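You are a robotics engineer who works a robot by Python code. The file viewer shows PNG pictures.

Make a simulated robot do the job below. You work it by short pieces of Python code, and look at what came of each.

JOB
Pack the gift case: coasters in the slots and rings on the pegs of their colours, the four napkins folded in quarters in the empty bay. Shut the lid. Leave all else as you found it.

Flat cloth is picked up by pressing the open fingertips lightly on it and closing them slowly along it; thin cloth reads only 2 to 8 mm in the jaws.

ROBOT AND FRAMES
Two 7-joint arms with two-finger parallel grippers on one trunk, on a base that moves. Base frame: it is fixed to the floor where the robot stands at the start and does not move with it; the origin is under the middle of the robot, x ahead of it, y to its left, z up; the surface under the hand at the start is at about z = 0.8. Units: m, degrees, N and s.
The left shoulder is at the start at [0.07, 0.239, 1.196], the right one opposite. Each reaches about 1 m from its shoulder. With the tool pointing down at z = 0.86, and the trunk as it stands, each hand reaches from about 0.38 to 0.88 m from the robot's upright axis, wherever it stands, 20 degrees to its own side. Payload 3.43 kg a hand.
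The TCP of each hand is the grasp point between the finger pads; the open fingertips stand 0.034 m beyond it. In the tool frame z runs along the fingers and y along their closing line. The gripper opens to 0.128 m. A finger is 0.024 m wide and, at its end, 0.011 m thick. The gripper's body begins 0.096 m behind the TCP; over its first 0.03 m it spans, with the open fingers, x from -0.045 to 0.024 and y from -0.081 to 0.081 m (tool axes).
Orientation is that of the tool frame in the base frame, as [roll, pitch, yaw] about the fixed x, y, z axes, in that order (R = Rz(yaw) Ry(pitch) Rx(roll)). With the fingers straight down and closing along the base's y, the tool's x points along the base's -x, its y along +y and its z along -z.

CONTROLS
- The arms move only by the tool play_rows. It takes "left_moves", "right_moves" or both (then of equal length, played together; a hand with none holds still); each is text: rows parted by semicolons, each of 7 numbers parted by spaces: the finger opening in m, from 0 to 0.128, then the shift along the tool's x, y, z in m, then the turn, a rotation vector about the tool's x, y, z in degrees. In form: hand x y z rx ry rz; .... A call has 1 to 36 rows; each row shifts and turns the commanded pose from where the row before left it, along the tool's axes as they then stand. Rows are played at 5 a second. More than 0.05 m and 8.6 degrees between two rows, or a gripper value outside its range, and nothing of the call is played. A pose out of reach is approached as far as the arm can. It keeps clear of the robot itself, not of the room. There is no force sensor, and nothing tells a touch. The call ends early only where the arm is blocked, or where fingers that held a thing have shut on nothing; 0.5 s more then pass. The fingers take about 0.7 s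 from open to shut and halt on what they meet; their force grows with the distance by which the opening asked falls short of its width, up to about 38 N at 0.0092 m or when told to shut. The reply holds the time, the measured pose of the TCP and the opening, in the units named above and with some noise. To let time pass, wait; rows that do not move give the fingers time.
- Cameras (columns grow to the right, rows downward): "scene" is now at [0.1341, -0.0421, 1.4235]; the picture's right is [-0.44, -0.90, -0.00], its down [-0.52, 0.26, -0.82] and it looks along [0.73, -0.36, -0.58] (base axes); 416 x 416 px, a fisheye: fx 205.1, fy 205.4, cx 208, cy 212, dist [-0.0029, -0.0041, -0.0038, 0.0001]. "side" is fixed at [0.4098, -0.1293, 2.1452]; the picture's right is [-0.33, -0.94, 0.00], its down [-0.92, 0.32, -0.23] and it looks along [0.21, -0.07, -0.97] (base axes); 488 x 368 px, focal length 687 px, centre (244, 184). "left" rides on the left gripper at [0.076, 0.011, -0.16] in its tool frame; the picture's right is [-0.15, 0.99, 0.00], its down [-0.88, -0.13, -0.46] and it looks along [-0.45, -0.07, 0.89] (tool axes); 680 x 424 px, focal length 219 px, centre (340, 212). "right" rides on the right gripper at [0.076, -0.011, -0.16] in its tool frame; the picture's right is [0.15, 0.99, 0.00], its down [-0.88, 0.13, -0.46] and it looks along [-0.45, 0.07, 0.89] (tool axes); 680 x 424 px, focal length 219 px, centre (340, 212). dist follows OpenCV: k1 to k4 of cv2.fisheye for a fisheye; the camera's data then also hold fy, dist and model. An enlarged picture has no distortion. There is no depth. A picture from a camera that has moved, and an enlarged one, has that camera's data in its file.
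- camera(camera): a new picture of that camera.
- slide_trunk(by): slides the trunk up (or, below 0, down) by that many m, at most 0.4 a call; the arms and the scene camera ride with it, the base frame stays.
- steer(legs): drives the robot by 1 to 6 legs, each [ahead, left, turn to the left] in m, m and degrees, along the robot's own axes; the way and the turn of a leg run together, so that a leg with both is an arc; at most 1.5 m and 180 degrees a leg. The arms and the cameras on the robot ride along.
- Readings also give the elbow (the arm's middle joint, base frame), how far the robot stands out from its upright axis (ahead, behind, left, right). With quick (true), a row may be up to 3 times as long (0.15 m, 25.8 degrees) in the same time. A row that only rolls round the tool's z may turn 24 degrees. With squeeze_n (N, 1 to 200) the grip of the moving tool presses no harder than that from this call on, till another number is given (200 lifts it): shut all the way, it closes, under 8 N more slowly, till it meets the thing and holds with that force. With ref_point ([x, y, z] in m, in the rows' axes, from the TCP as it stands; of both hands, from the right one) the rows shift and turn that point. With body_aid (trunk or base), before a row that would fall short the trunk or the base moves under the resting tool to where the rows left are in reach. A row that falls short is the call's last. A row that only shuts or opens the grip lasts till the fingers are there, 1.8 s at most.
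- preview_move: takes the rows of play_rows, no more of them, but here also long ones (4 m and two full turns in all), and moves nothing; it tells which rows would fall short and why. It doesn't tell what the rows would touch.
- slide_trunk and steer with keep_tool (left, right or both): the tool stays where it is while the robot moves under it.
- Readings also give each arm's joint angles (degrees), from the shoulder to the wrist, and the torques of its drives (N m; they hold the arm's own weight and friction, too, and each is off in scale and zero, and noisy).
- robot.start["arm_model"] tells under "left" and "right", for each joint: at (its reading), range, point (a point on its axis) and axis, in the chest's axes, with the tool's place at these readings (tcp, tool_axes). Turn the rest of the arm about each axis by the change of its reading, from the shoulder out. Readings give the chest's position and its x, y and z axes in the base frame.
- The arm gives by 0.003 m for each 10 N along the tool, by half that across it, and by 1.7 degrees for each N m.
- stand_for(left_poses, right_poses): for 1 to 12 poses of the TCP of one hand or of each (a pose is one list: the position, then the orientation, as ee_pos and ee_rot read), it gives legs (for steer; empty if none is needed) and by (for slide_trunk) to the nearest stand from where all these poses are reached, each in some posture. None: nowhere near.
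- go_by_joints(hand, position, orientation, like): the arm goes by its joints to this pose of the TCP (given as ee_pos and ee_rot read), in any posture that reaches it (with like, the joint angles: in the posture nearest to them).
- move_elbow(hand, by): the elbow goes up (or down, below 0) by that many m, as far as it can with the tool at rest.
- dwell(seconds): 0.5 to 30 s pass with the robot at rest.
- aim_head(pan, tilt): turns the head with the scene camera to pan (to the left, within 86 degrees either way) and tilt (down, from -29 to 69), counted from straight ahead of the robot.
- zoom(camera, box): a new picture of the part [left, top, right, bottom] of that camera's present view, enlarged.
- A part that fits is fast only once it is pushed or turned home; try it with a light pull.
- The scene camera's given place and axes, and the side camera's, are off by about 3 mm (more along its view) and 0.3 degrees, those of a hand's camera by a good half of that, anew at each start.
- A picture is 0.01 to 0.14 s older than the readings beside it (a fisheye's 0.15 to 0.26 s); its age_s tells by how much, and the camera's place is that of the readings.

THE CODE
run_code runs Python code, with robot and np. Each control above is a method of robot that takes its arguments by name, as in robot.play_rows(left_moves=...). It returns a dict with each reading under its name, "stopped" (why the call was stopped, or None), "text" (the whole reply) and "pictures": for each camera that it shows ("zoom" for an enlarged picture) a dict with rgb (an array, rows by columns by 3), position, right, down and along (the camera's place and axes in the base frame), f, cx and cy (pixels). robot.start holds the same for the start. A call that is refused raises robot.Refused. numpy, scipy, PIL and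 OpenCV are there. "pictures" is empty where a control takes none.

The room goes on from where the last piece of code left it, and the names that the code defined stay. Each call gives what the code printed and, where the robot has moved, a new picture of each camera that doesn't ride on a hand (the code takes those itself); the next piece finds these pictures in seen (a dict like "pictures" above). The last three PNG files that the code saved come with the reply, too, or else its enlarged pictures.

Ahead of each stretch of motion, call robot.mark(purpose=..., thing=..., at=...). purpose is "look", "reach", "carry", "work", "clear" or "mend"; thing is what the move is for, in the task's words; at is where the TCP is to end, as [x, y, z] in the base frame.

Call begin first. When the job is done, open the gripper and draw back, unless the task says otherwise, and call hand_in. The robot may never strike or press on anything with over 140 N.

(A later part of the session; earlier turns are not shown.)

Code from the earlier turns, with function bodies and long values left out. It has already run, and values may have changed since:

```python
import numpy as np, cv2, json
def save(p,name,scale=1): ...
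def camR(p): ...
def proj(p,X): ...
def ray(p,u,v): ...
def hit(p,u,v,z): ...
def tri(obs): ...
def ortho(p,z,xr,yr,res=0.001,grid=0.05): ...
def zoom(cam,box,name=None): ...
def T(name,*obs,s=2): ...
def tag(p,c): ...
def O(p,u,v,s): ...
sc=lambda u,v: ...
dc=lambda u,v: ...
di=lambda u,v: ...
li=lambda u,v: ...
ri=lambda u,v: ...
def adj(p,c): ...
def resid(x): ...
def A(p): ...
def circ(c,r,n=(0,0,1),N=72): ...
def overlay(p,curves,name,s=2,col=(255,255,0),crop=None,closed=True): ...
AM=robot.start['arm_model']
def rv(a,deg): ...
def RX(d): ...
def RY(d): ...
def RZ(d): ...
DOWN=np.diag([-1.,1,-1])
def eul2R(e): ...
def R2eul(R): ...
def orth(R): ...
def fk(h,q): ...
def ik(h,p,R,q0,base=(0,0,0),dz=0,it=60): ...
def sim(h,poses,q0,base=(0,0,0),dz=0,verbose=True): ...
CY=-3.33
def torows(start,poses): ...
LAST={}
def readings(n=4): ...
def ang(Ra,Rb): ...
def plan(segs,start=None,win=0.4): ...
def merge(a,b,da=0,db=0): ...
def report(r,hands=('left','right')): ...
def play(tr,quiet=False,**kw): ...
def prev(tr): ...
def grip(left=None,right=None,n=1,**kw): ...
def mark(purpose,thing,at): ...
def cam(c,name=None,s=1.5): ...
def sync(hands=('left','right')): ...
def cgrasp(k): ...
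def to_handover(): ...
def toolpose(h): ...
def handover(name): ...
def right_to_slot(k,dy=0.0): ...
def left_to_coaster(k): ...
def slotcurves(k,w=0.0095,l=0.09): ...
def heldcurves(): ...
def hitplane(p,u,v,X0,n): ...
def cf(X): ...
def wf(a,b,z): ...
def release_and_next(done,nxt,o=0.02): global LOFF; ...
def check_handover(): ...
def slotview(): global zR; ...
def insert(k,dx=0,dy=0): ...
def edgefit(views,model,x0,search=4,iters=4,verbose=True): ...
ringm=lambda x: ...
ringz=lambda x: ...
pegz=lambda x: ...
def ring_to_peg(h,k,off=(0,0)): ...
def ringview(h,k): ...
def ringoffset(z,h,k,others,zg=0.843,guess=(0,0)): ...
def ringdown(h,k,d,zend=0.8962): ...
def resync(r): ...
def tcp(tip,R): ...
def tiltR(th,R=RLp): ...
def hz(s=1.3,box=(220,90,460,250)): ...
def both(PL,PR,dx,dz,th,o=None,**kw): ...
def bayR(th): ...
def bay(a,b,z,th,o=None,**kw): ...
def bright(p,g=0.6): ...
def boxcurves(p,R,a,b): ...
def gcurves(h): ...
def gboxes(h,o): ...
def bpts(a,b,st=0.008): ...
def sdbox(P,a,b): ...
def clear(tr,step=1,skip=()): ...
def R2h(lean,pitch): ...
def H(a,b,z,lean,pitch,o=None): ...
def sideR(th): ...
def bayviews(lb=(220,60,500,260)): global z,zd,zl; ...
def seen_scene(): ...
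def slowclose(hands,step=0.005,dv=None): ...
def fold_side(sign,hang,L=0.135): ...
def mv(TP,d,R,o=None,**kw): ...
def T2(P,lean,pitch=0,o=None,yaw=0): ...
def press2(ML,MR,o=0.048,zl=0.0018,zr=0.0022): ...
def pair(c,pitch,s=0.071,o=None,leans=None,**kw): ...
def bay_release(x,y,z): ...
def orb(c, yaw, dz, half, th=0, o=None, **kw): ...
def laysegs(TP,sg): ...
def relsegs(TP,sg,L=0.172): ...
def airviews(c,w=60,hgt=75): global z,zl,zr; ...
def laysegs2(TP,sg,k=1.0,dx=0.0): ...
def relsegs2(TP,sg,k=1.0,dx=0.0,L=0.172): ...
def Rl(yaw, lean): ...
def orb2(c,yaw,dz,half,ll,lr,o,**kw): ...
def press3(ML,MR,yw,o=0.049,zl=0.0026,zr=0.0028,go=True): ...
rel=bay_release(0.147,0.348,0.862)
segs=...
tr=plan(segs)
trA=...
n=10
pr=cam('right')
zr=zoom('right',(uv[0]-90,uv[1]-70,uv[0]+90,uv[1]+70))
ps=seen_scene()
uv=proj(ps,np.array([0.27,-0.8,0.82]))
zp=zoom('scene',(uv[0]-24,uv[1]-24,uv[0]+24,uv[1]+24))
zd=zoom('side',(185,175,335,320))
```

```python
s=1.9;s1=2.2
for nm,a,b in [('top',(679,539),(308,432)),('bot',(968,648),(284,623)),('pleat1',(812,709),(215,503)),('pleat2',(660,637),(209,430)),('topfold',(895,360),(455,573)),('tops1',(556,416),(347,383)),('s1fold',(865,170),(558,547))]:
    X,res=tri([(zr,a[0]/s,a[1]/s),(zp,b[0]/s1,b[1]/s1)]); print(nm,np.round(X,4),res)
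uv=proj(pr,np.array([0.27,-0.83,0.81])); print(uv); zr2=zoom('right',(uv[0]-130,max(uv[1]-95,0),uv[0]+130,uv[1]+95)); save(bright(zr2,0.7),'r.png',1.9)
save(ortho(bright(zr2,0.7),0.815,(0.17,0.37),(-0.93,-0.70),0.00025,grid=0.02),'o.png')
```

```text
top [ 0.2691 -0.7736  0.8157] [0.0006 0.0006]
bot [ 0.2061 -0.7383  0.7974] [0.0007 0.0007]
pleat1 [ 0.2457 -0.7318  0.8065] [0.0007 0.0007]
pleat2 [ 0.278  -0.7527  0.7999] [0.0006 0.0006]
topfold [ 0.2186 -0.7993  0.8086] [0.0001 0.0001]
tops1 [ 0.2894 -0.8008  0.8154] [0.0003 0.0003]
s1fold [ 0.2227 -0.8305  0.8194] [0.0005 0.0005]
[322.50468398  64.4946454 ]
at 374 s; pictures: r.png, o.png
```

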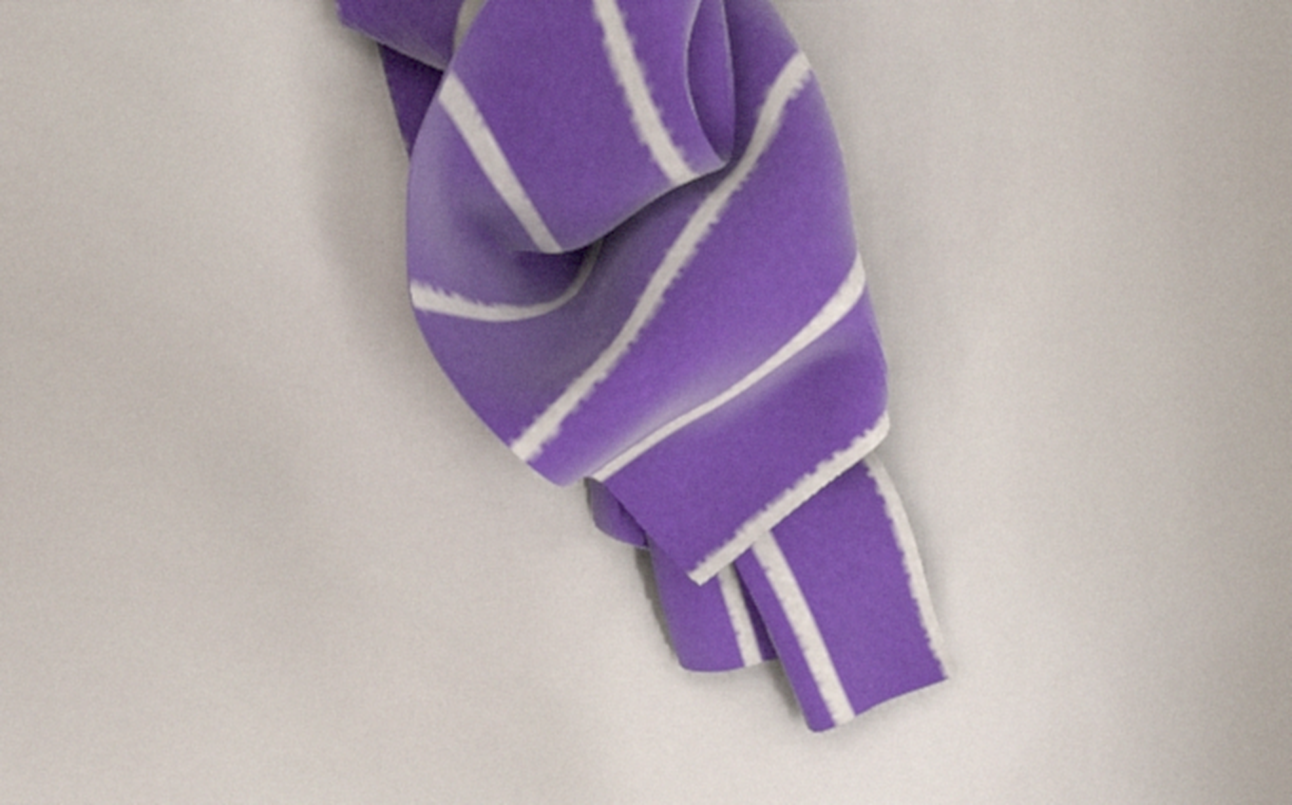

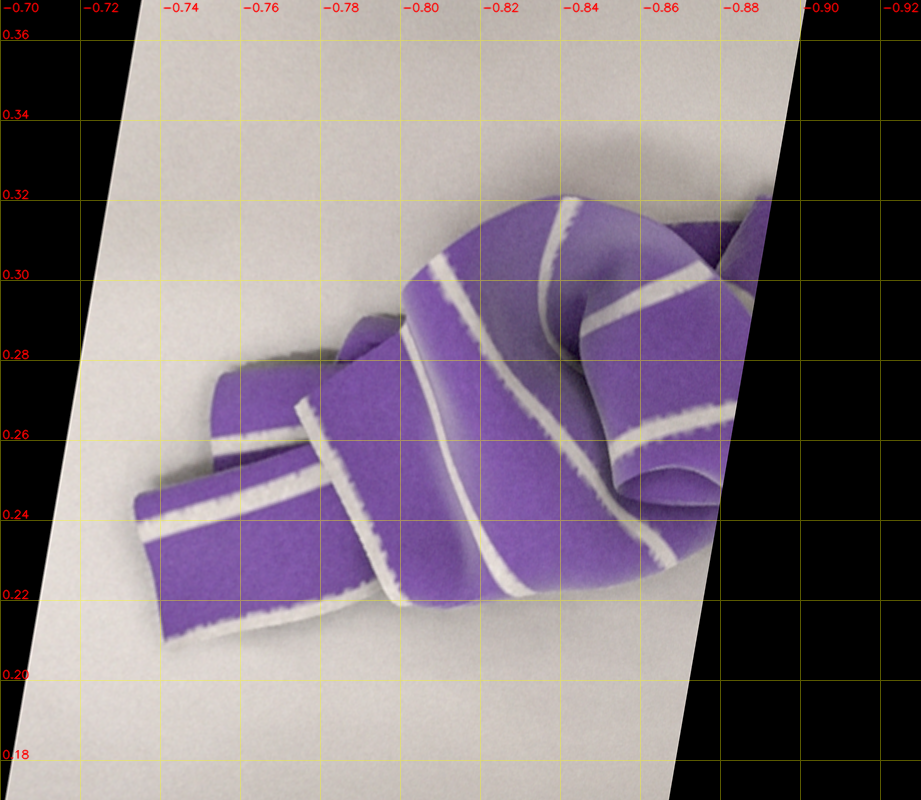

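```python
Ac=hit(zr,968/1.9,648/1.9,0.802); Ab=hit(zr,900/1.9,410/1.9,0.803); print(Ac,Ab)
u=(Ab-Ac)*[1,1,0]; u/=np.linalg.norm(u); w=np.array([-u[1],u[0],0]); yawA=np.degrees(np.arctan2(w[1],w[0])); print(u,w,yawA)
yawA=13; u=RZ(yawA)@[0,-1,0]; w=RZ(yawA)@[1,0,0]; RA=RZ(yawA)@DOWN
MA=Ac+0.019*u+0.006*w; MA[2]=0.80
tr=plan([dict(right=(tcp(MA+[0.004,0.004,0.05],RA),RZ(6)@RA,0.034),v=0.15),dict(right=(tcp(MA+[0,0,0.016],RA),RA,0.032),v=0.08)])
prev(tr); mark('reach','purple napkin',tcp(MA,RA)); play(tr)
zr=zoom('right',(270,120,410,230)); save(bright(zr,0.7),'r.png',1.6)
p,R=toolpose('right')[:2]
for g in(-1,1):
    t=p+R@np.array([0.012,g*0.016,0.034]); t2=t.copy(); t2[2]=0.802; print(proj(zr,t)*1.6,proj(zr,t2)*1.6)
print(proj(zr,Ac)*1.6)
```

```text
[ 0.20741564 -0.73879671  0.802     ] [ 0.21796766 -0.78994846  0.803     ]
[ 0.20203456 -0.97937839  0.        ] [0.97937839 0.20203456 0.        ] 11.655959793076828
11 rows; every row is in reach
right pos [ 0.2174 -0.757   0.8499] err mm [-0.1 -1.  -0.1] rot err 0.3 open 0.031 q [ 108   97 -124  116   81  -76    7] elb [-0.105, -0.838, 1.17]
t 377.0 stopped None
[450.49112226 352.62856902] [455.58412552 324.7362884 ]
[662.14797663 382.41705842] [655.09771676 352.88253954]
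[671.51973266 392.72539146]
at 377 s; pictures: scene, side, r.png
```

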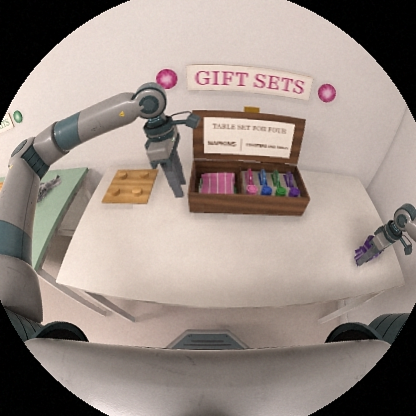

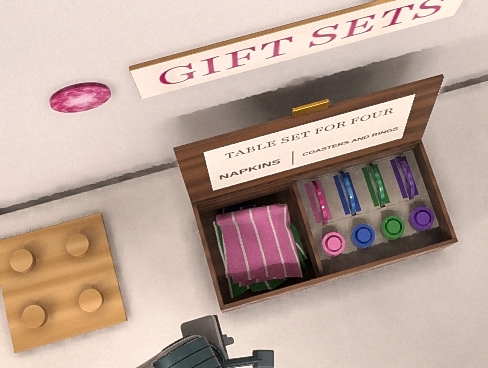

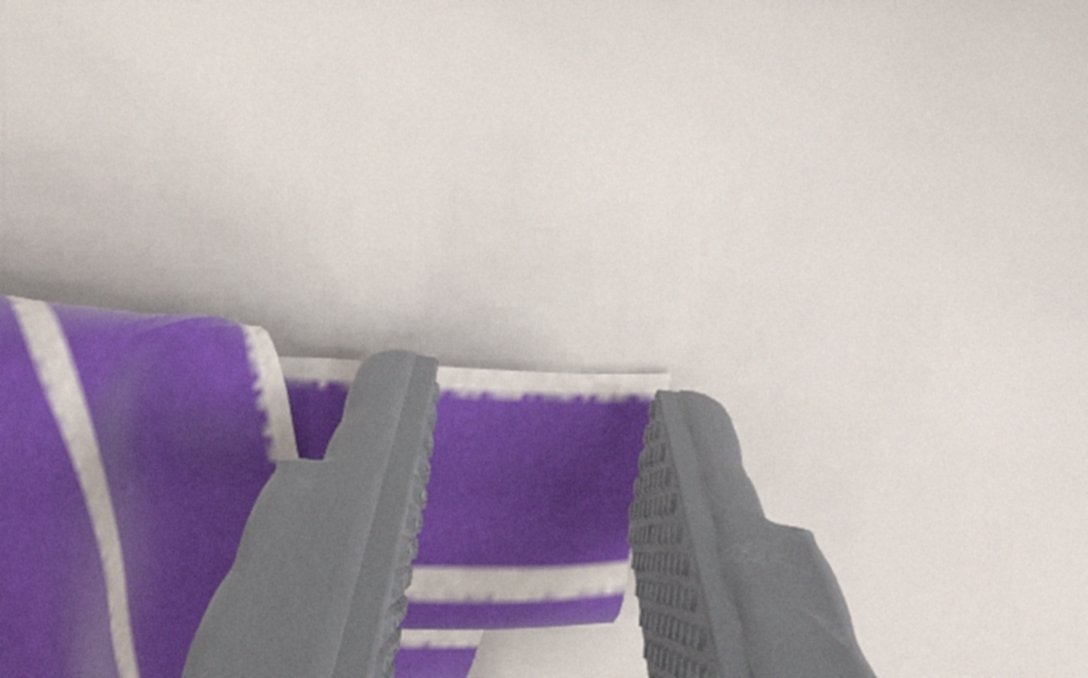

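```python
MA2=MA-0.003*w+0.0005*u
tr=plan([dict(right=(tcp(MA2+[0,0,-0.0002],RA),RA,0.032),v=0.04)]); play(tr); print(LAST['right_joint torques'])
slowclose(['right'],step=0.005)
zr=zoom('right',(270,120,410,230)); save(bright(zr,0.7),'r.png',1.6)
uv=proj(seen_scene(),MA); zp=zoom('scene',(uv[0]-18,uv[1]-18,uv[0]+18,uv[1]+18)); save(bright(zp,0.7),'z1.png',2)
```

```text
right pos [ 0.2151 -0.7575  0.8362] err mm [ 0.4 -0.4  2.4] rot err 0.4 open 0.031 q [ 103   96 -122  115   80  -73    8] elb [-0.102, -0.838, 1.175]
t 378.5 stopped None
[3.94, -4.59, 7.97, 0.44, 0.31, 0.1, 0.08]
right pos [ 0.2149 -0.7577  0.8362] err mm [ 0.2 -0.6  2.4] rot err 0.6 open 0.0019 q [ 102   96 -121  115   80  -73    8] elb [-0.102, -0.838, 1.175]
t 380.7 stopped None
at 381 s; pictures: scene, side, r.png, z1.png
```

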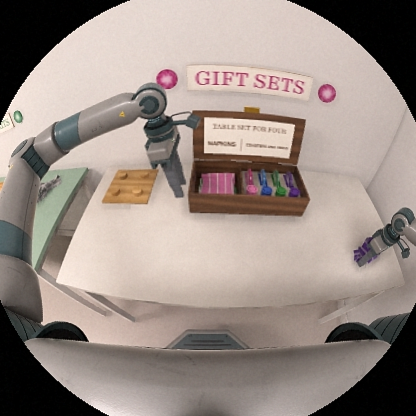

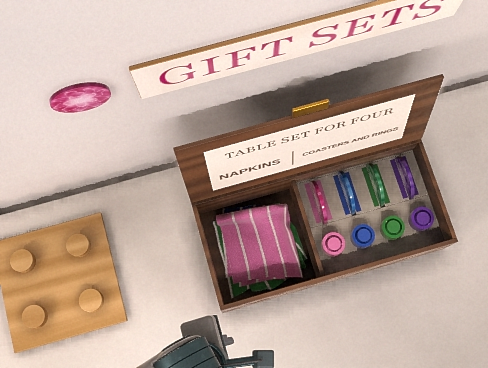

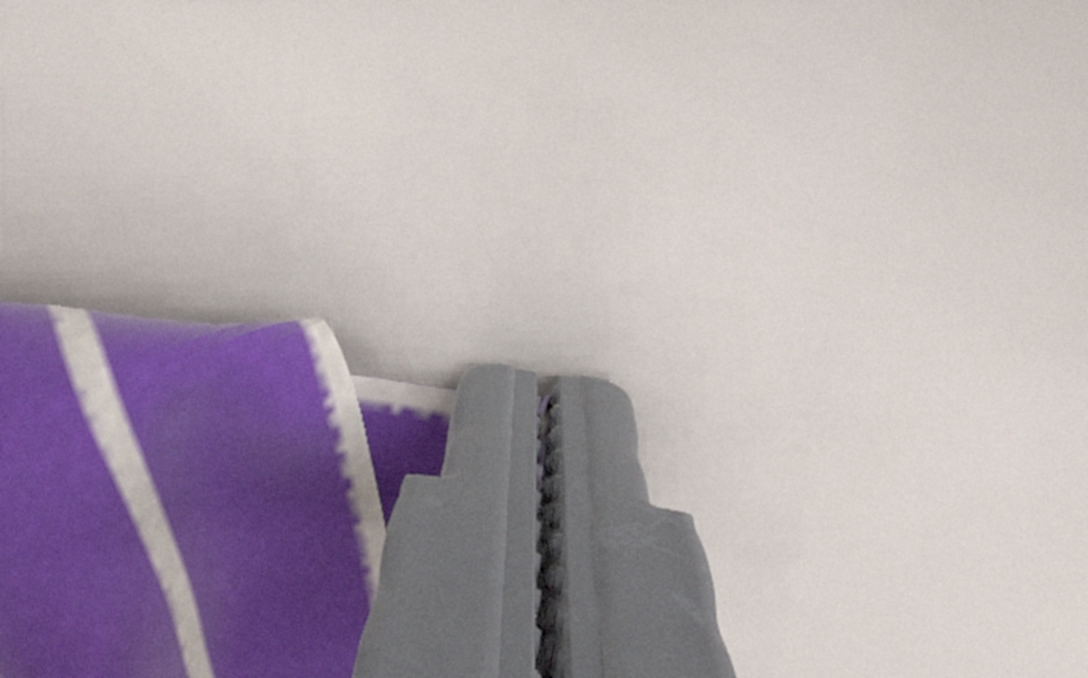

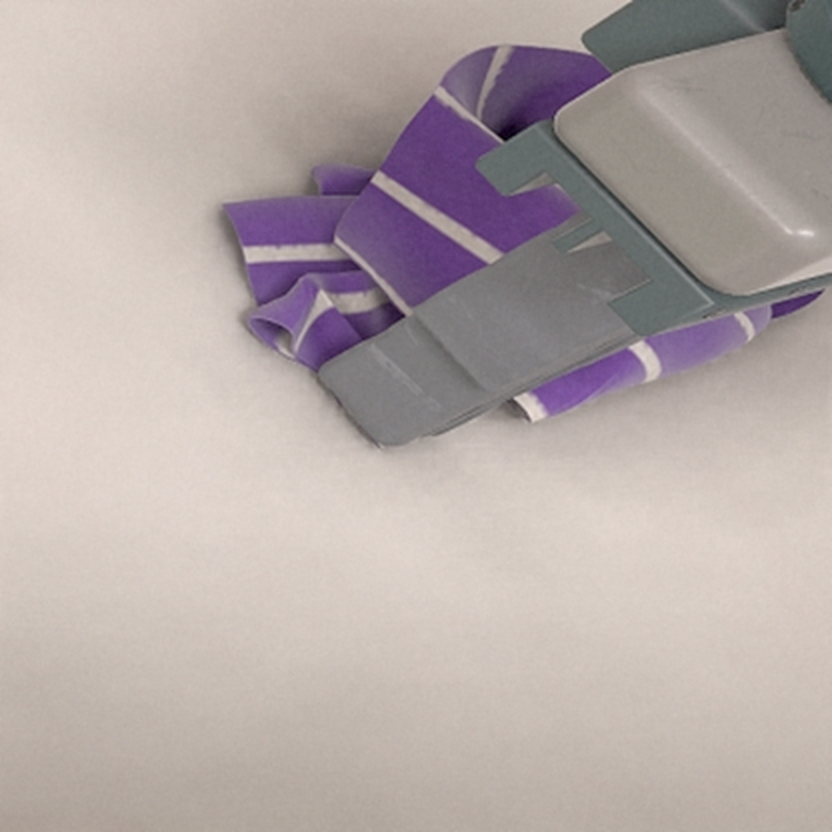

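```python
print(AM['right']['range'],AM['left']['range'])
def TR(P,yaw,lean=0,side=0,o=None):
    # yaw: direction of tool -x; lean>0: top toward tool -x ; side>0: top toward the left of that direction
    Rz=RZ(yaw); R=Rz@RX(-side)@RY(lean)@DOWN; return (tcp(np.asarray(P,float),R),R,o)
print(ang(TR([0,0,0],90+CY,12)[1],R2h(12,0)),ang(TR([0,0,0],CY,0,20)[1],sideR(20)))
for ln in (0,-15):
    segs=[dict(right=TR([0.225,-0.735,0.90],15,0,0,0.0),v=0.12),dict(right=TR([0.26,-0.66,1.10],28,ln*0.5,0,0.0),v=0.17),dict(right=TR([0.29,-0.52,1.21],45,ln,0,0.0),v=0.17),dict(right=TR([0.29,-0.33,1.23],65,ln,0,0.0),v=0.15)]
    tr=plan(segs,win=0.8); prev(tr); clear(tr,skip=('table',))
```

```text
[[-66.0, 170.0], [-23.0, 147.0], [-147.0, 147.0], [2.0, 144.0], [-164.0, 164.0], [-115.0, 115.0], [-172.0, 172.0]] [[-66.0, 170.0], [-23.0, 147.0], [-147.0, 147.0], [2.0, 144.0], [-164.0, 164.0], [-115.0, 115.0], [-172.0, 172.0]]
1.5827834272861296e-15 1.4969459866125214e-15
27 rows; every row is in reach
clearance mm: []
27 rows; every row is in reach
clearance mm: []
at 381 s; pictures: scene, side
```

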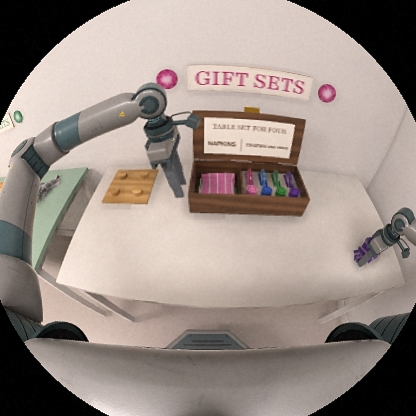

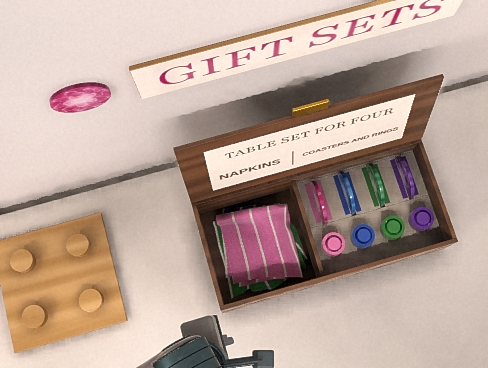

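```python
segs=[dict(right=TR([0.225,-0.735,0.90],15,0,0,0.0),left=T2(np.array([0.39,-0.095,1.005]),15,0,0.04),v=0.12),
      dict(right=TR([0.26,-0.66,1.10],28,0,0,0.0),left=T2(np.array([0.36,-0.085,1.02]),35,0,0.045),v=0.17),
      dict(right=TR([0.29,-0.52,1.21],45,0,0,0.0),left=T2(np.array([0.335,-0.08,1.025]),52,0,0.05),v=0.17),
      dict(right=TR([0.29,-0.33,1.23],65,0,0,0.0),left=T2(np.array([0.32,-0.08,1.02]),68,0,0.05),v=0.15)]
tr=plan(segs,win=0.8); prev(tr); clear(tr,skip=('table',))
mark('carry','purple napkin',tr['right'][-1][0]); play(tr)
uv=proj(seen_scene(),np.array([0.29,-0.33,1.04])); z=zoom('scene',(uv[0]-85,uv[1]-95,uv[0]+85,uv[1]+75)); save(bright(z,0.8),'z1.png',2.3)
zr=cam('right'); save(bright(zr,0.7),'r.png',1.6); zl=cam('left'); save(bright(zl,0.8),'l.png',1.8)
```

```text
27 rows; every row is in reach
clearance mm: []
left pos [ 0.3212 -0.0496  1.0319] err mm [-0.6 -1.1 -0.8] rot err 0.1 open 0.049 q [ 55  62 -59 124 -55  47 -53] elb [0.123, 0.431, 1.079]
right pos [ 0.2894 -0.3309  1.2639] err mm [-0.6 -0.9 -0.1] rot err 0.3 open 0.0019 q [130  38 -90 113 129 -99  13] elb [0.189, -0.648, 1.426]
t 387.5 stopped None
at 389 s; pictures: scene, side, z1.png, r.png, l.png
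```

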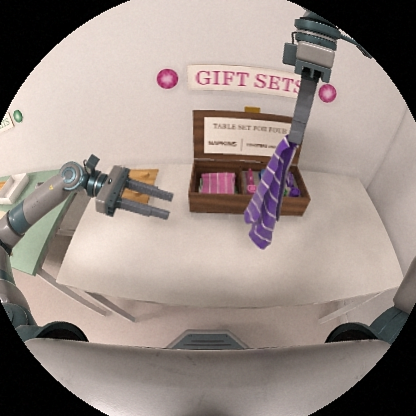

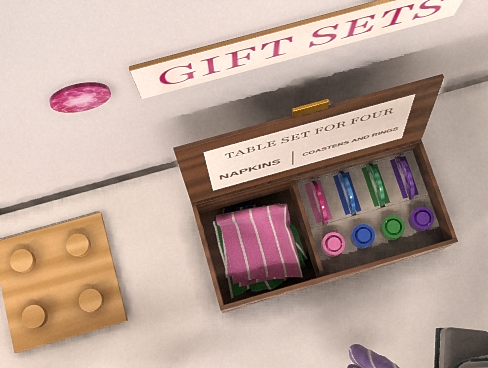

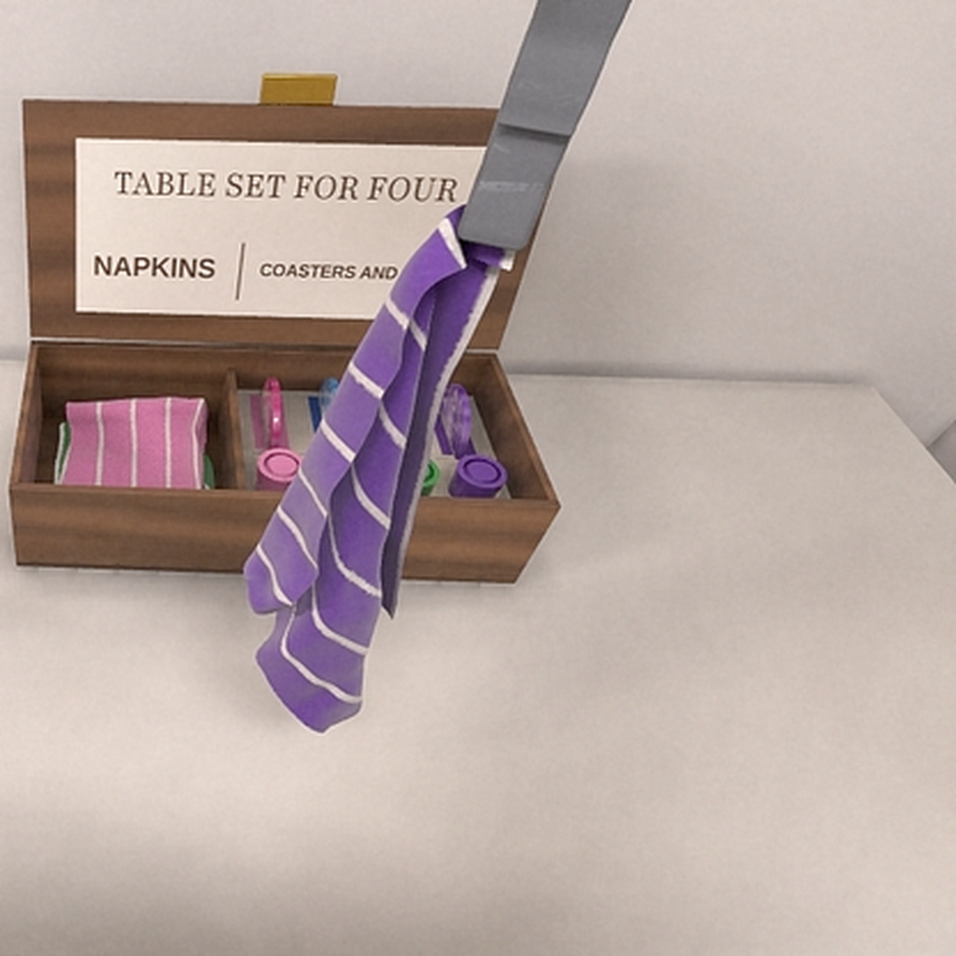

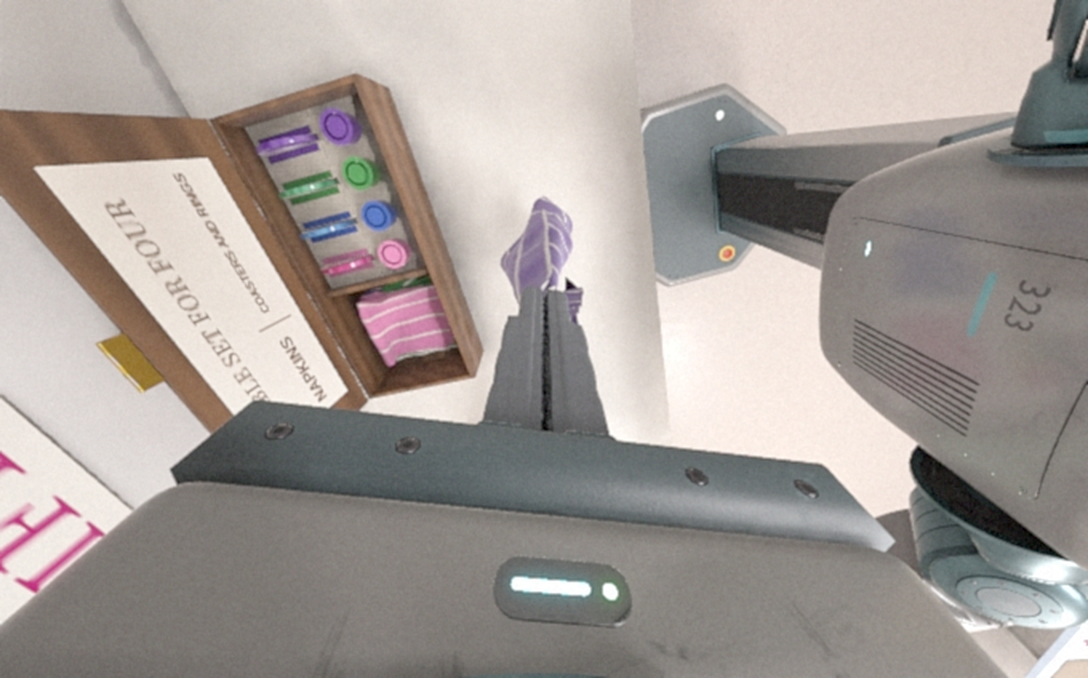

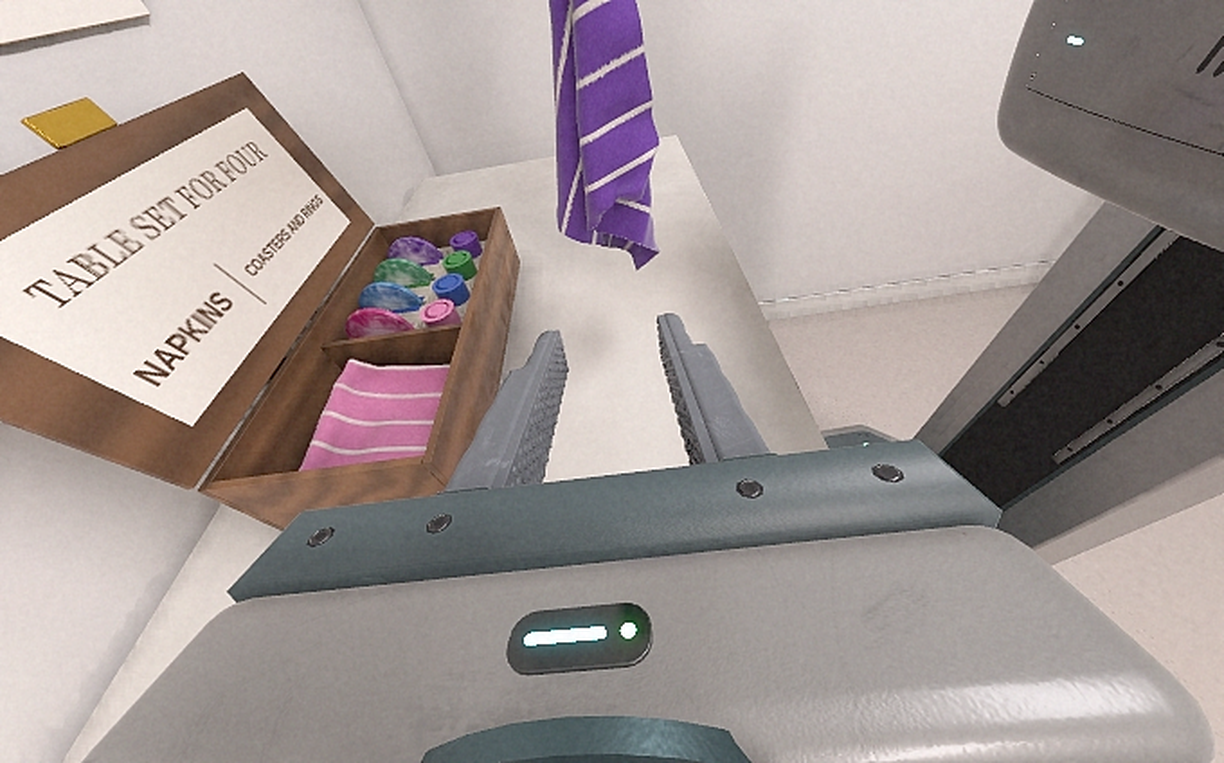

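```python
uv=proj(seen_scene(),np.array([0.29,-0.30,0.98])); z=zoom('scene',(uv[0]-32,uv[1]-36,uv[0]+32,uv[1]+34)); save(bright(z,0.7),'z1.png',2.3)
zl=zoom('left',(280,20,400,160)); save(bright(zl,0.7),'l.png',2.2)
zr=zoom('right',(290,110,390,215)); save(bright(zr,0.7),'r.png',1.8)
```

```text
at 390 s; pictures: z1.png, l.png, r.png
```

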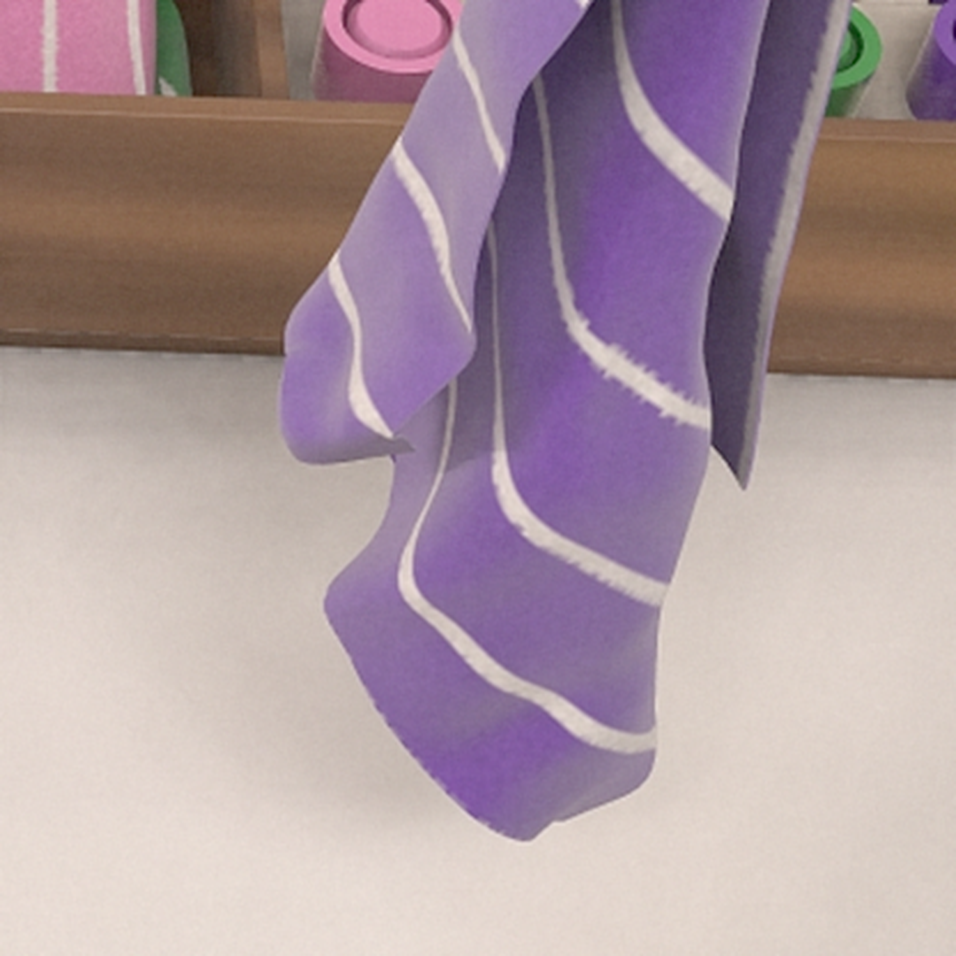

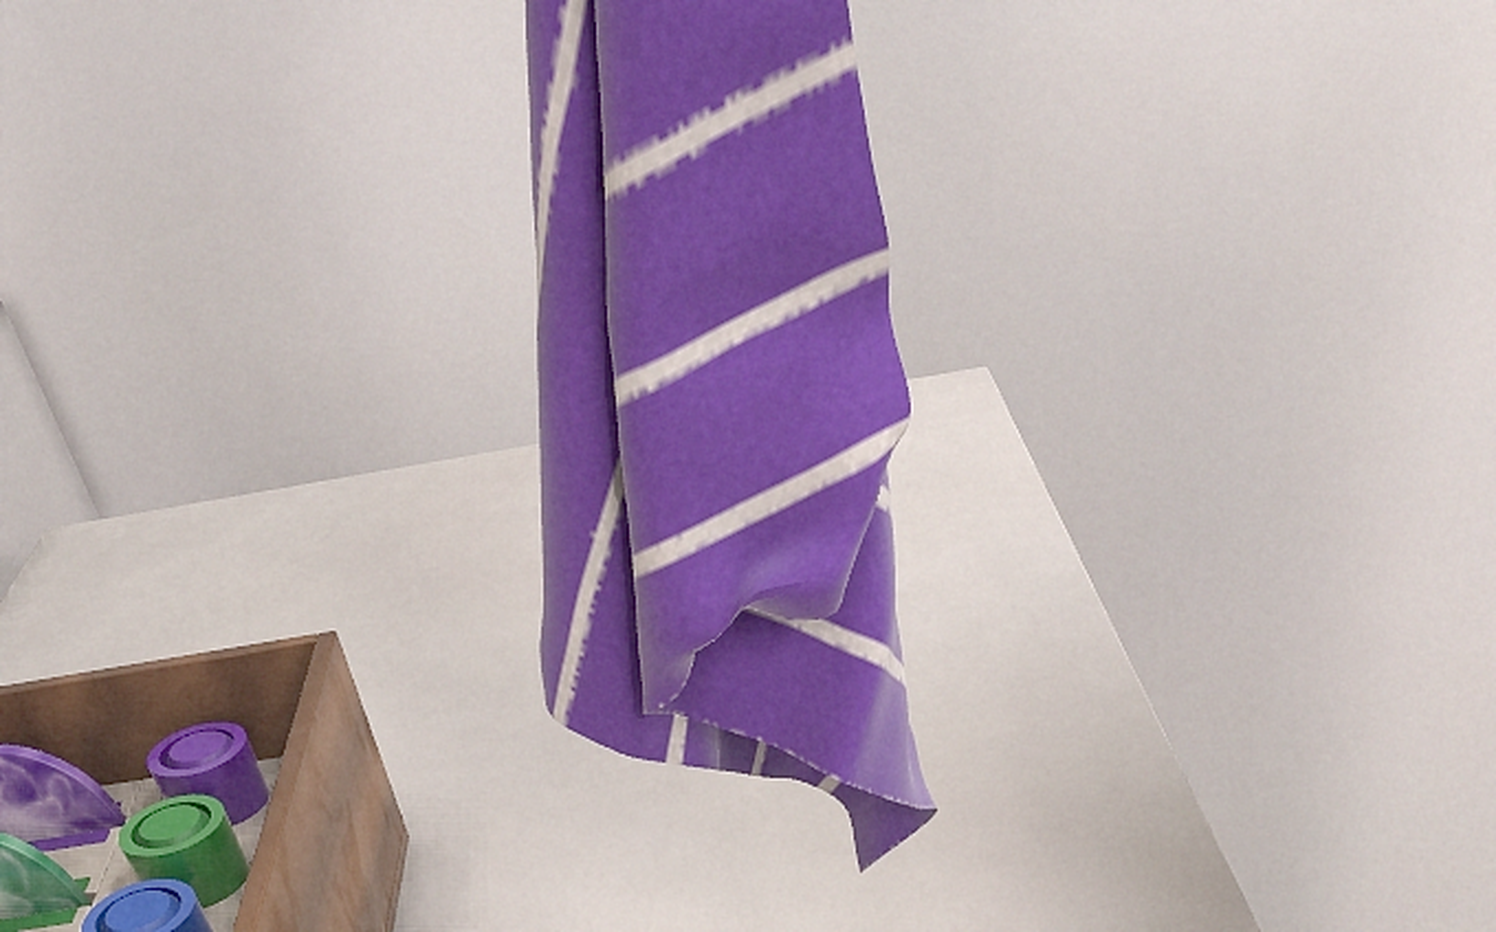

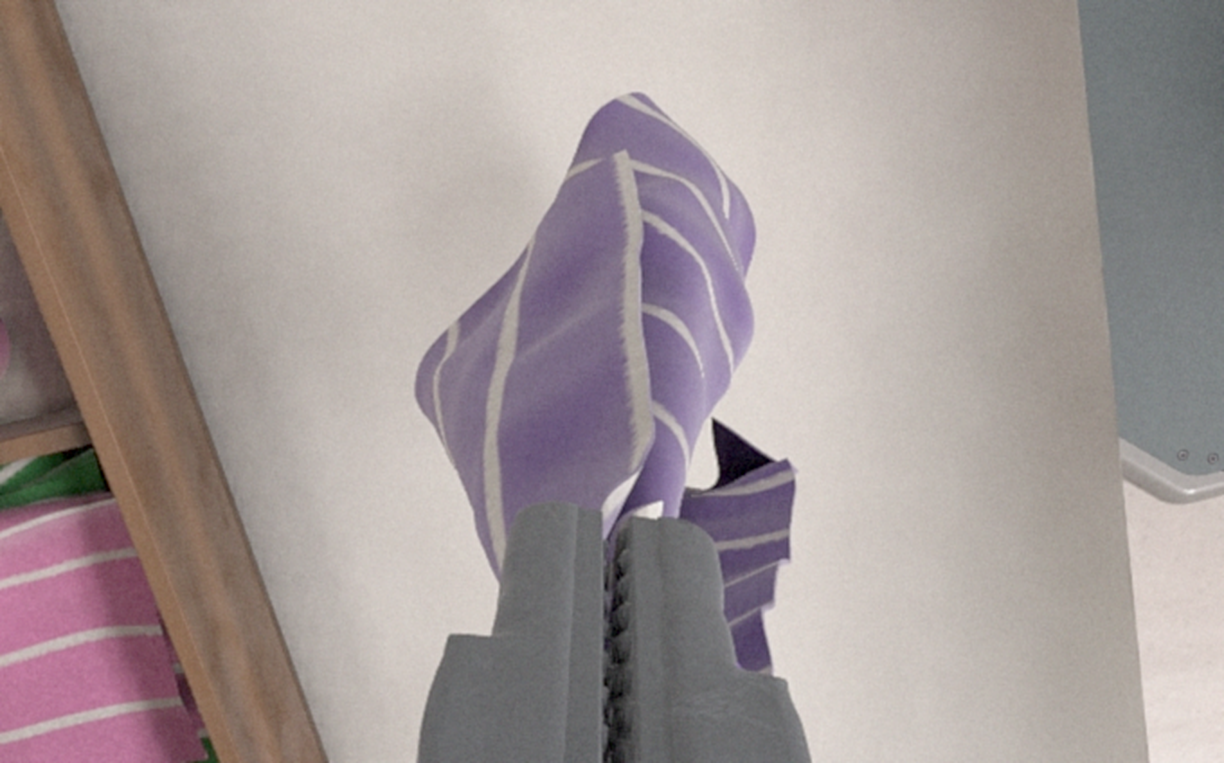

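```python
sz,sl,sr=2.3,2.2,1.8
def t3(nm,a=None,b=None,c=None):
    o=[]
    if a: o.append((z,a[0]/sz,a[1]/sz))
    if b: o.append((zl,b[0]/sl,b[1]/sl))
    if c: o.append((zr,c[0]/sr,c[1]/sr))
    X,res=tri(o); print(nm,np.round(X,4),res); return X
Dc=t3('D',(413,449),(838,612),(712,418))
s7=t3('s7',(390,435),(905,425),(793,465))
s6=t3('s6',(470,335),(889,262))
s5=t3('s5',(502,172),(856,55))
s7b=t3('s7 inner',(333,262),(637,562))
s6b=t3('s6 inner',(398,142),(618,392))
Bc=t3('B',(745,489),None,(625,152))
Cc=t3('C',(555,822),(862,871))
k=t3('lowkink',(528,840),(936,810))
```

```text
D [ 0.2776 -0.2838  1.0003] [0.0052 0.004  0.0022]
s7 [ 0.2587 -0.2747  1.0372] [0.0015 0.0009 0.0012]
s6 [ 0.2584 -0.2819  1.0661] [0.0012 0.0012]
s5 [ 0.2629 -0.2809  1.1006] [0.001 0.001]
s7 inner [ 0.3198 -0.2755  1.0176] [0.0033 0.0033]
s6 inner [ 0.318  -0.2816  1.0515] [0.0021 0.0021]
B [ 0.2793 -0.3531  0.9912] [0.0004 0.0004]
C [ 0.2687 -0.3381  0.8838] [0.0016 0.0016]
lowkink [ 0.2474 -0.3216  0.9126] [0.0003 0.0003]
at 390 s; pictures: none, as the robot has not moved
```

```python
P0=np.array([0.29,-0.33,1.23]); P1=np.array([0.275,-0.29,1.23]); dyaw=-83
def rot(X): return P1+RZ(dyaw)@(X-P0)
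print(rot(Dc),rot(s7),rot(s7b))
yl=95
G=rot((Dc+s7)/2)
pre=G+0.075*RZ(yl)@np.array([np.sin(np.radians(73)),0,np.cos(np.radians(73))])
segs=[dict(right=TR(P1,65+dyaw,0,0,0.0),left=TR(pre,yl,73,0,0.04),w=36)]
tr=plan(segs,win=0.8); prev(tr); clear(tr)
mark('reach','purple napkin',tcp(G,TR(pre,yl,73)[1])); play(tr)
import time; time.sleep(1.0)
def dviews(G):
    global z,zl,zr
    uv=proj(seen_scene(),G); z=zoom('scene',(uv[0]-32,uv[1]-36,uv[0]+32,uv[1]+34)); save(bright(z,0.7),'z1.png',2.3)
    zl=zoom('left',(270,50,410,210)); save(bright(zl,0.7),'l.png',2.2)
    zr=zoom('right',(280,110,400,225)); save(bright(zr,0.7),'r.png',1.8)
dviews(G)
```

```text
[ 0.31937013 -0.27204555  1.00031606] [ 0.32611523 -0.25218395  1.03724217] [ 0.33271972 -0.31296185  1.01755145]
16 rows; every row is in reach
clearance mm: []
left pos [ 0.3137 -0.1597  1.0506] err mm [ 0.  -1.4 -0. ] rot err 0.5 open 0.04 q [ 63  51 -70 132 -87  28 -17] elb [0.189, 0.383, 1.072]
right pos [ 0.2745 -0.2909  1.2637] err mm [-0.5 -0.9 -0.3] rot err 0.2 open 0.0019 q [ 144   31 -107  113  136  -86   91] elb [0.147, -0.608, 1.5]
t 393.8 stopped None
at 394 s; pictures: scene, side, z1.png, l.png, r.png
```

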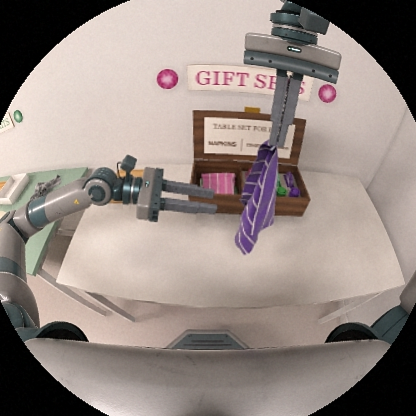

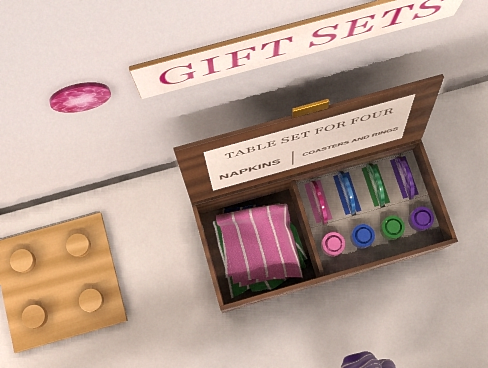

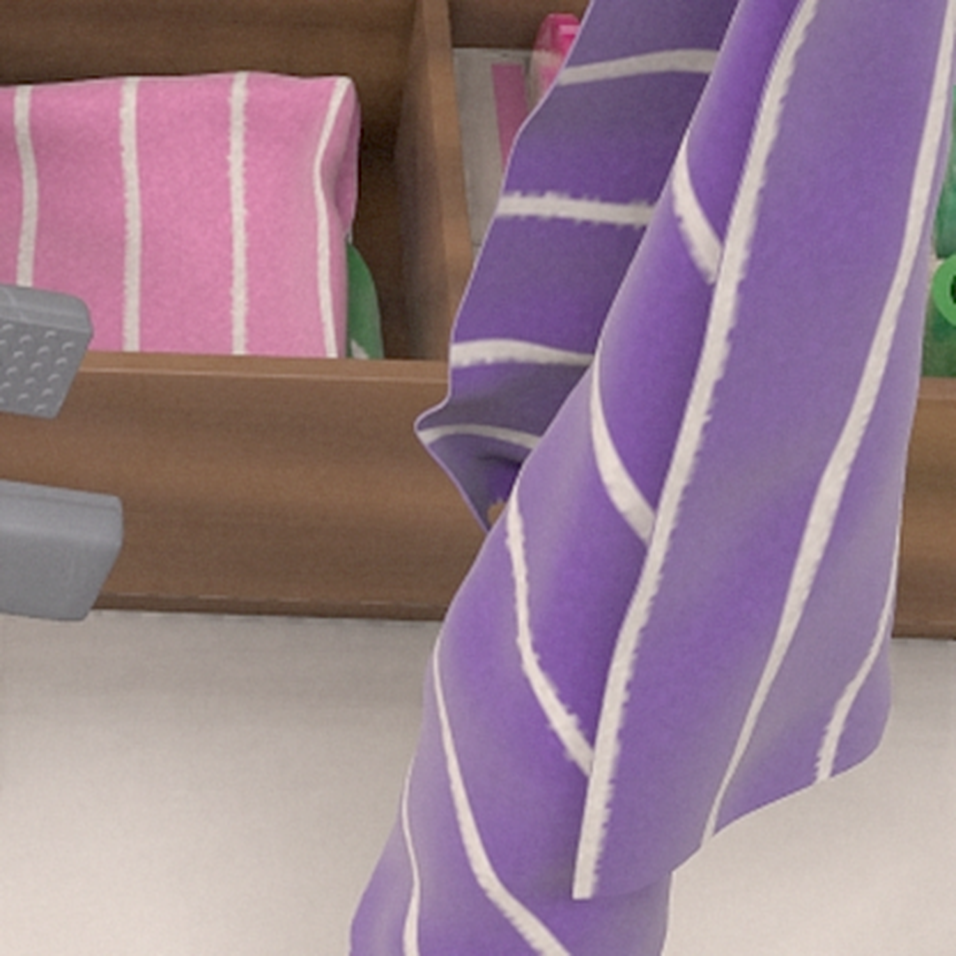

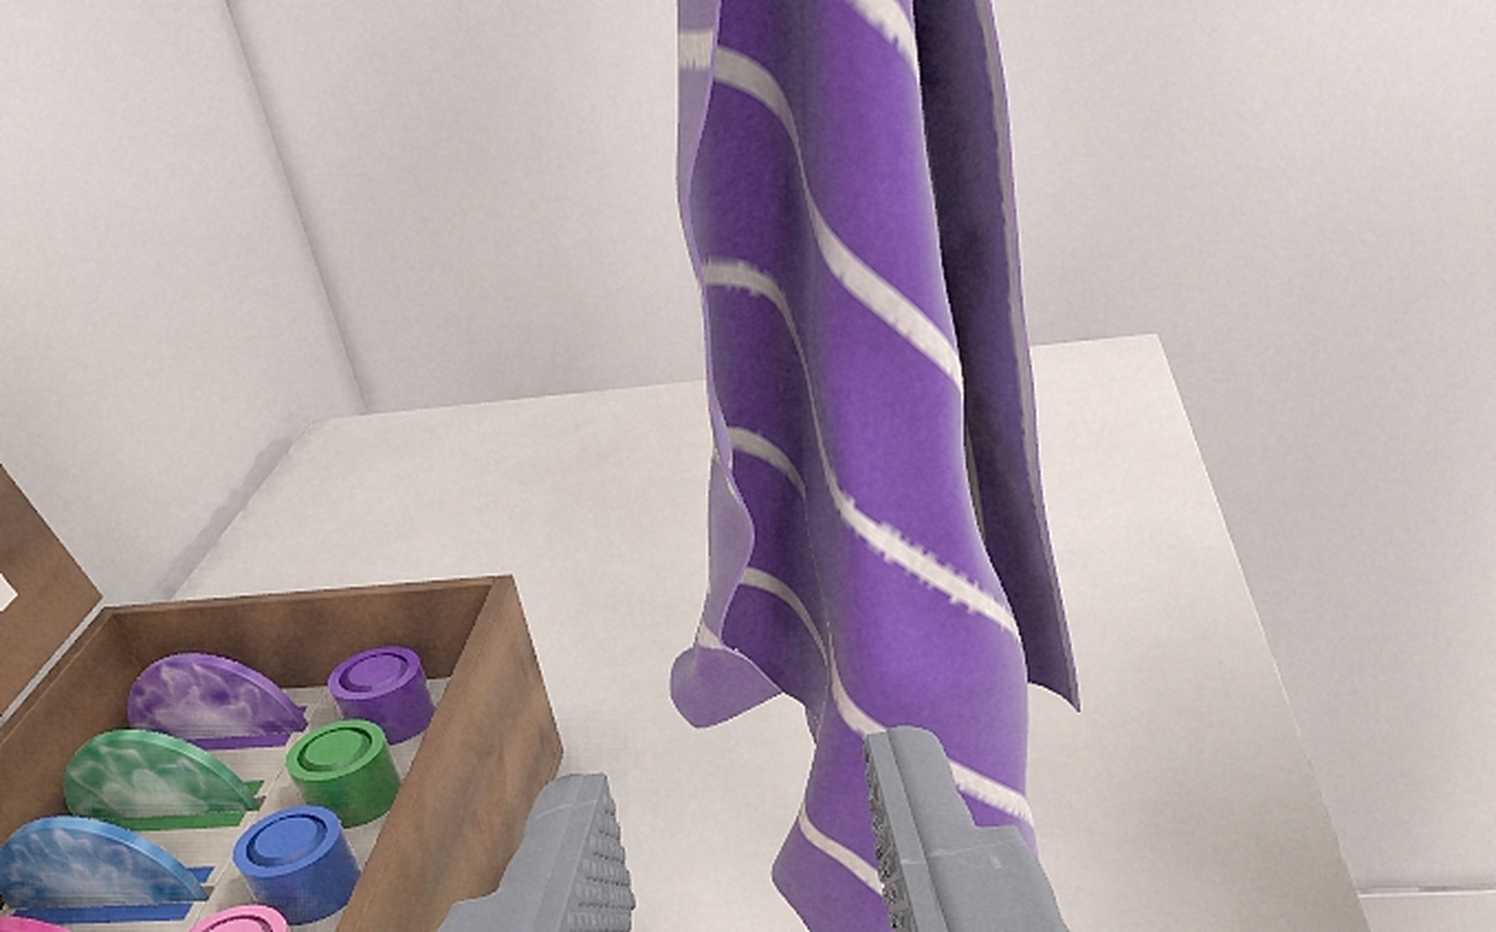

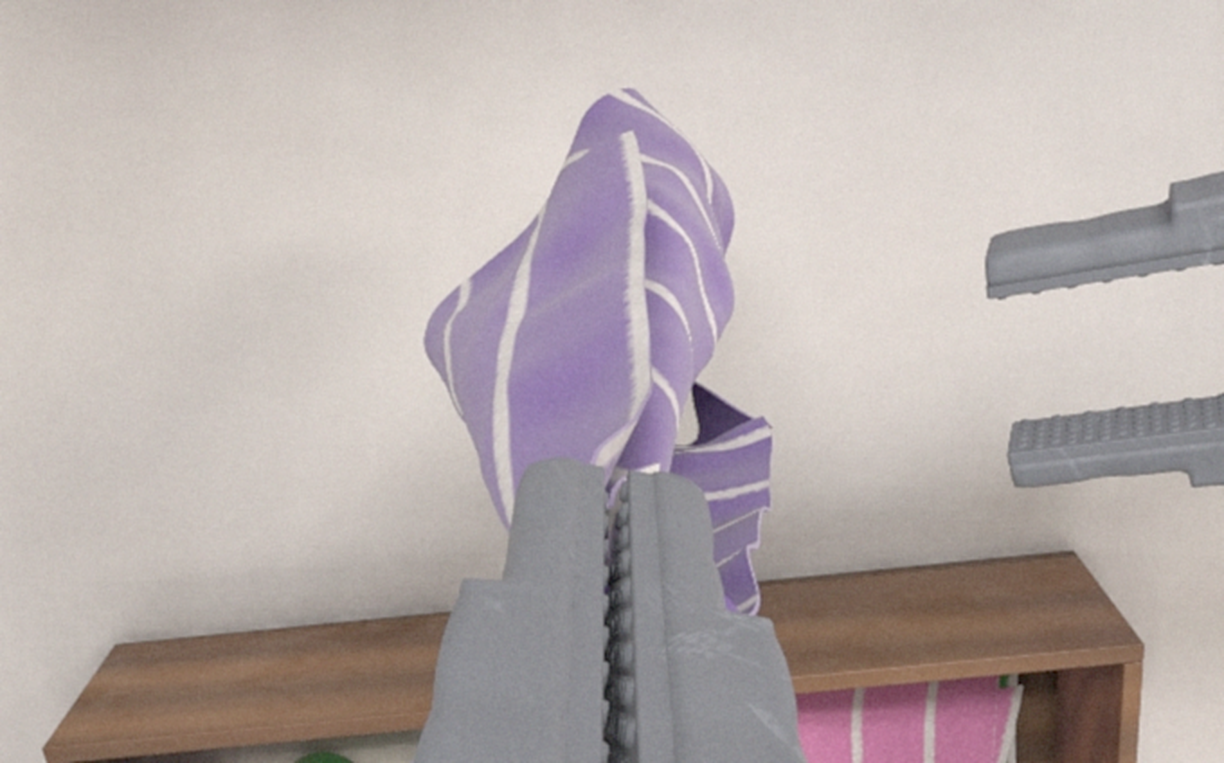

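```python
s7=t3('s7',(424,440),(738,585),(768,425))
kk=t3('kink',(417,420),(752,535))
s6=t3('s6',(450,355),(728,437))
s5=t3('s5',(497,206),(706,272))
Dc=t3('D',(487,527),(700,640),(697,383))
Dc2=t3('D2',(487,527),(782,692),(697,383))
Dc3=t3('D3',(487,527),None,(697,383))
Bc=t3('B',(582,897),(1080,712),(627,133))
print(proj(zl,Dc3)*sl)
zl2=zoom('left',(315,125,365,185)); save(bright(zl2,0.7),'l.png',2)
uv=proj(seen_scene(),s7); z2=zoom('scene',(uv[0]-9,uv[1]-8,uv[0]+13,uv[1]+14)); save(bright(z2,0.6),'z1.png',2)
```

```text
s7 [ 0.3188 -0.2543  1.0455] [0.0051 0.0029 0.0029]
kink [ 0.3118 -0.2487  1.058 ] [0.0041 0.0041]
s6 [ 0.3134 -0.2527  1.0741] [0.005 0.005]
s5 [ 0.3154 -0.2562  1.1027] [0.0018 0.0018]
D [ 0.321  -0.2707  1.0206] [0.0068 0.0121 0.0072]
D2 [ 0.3162 -0.2695  1.0147] [0.0035 0.0016 0.0032]
D3 [ 0.3169 -0.2697  1.0151] [0.0032 0.0032]
B [ 0.2484 -0.2801  0.9932] [0.0017 0.0004 0.0015]
[772.08719072 686.62809361]
at 394 s; pictures: l.png, z1.png
```

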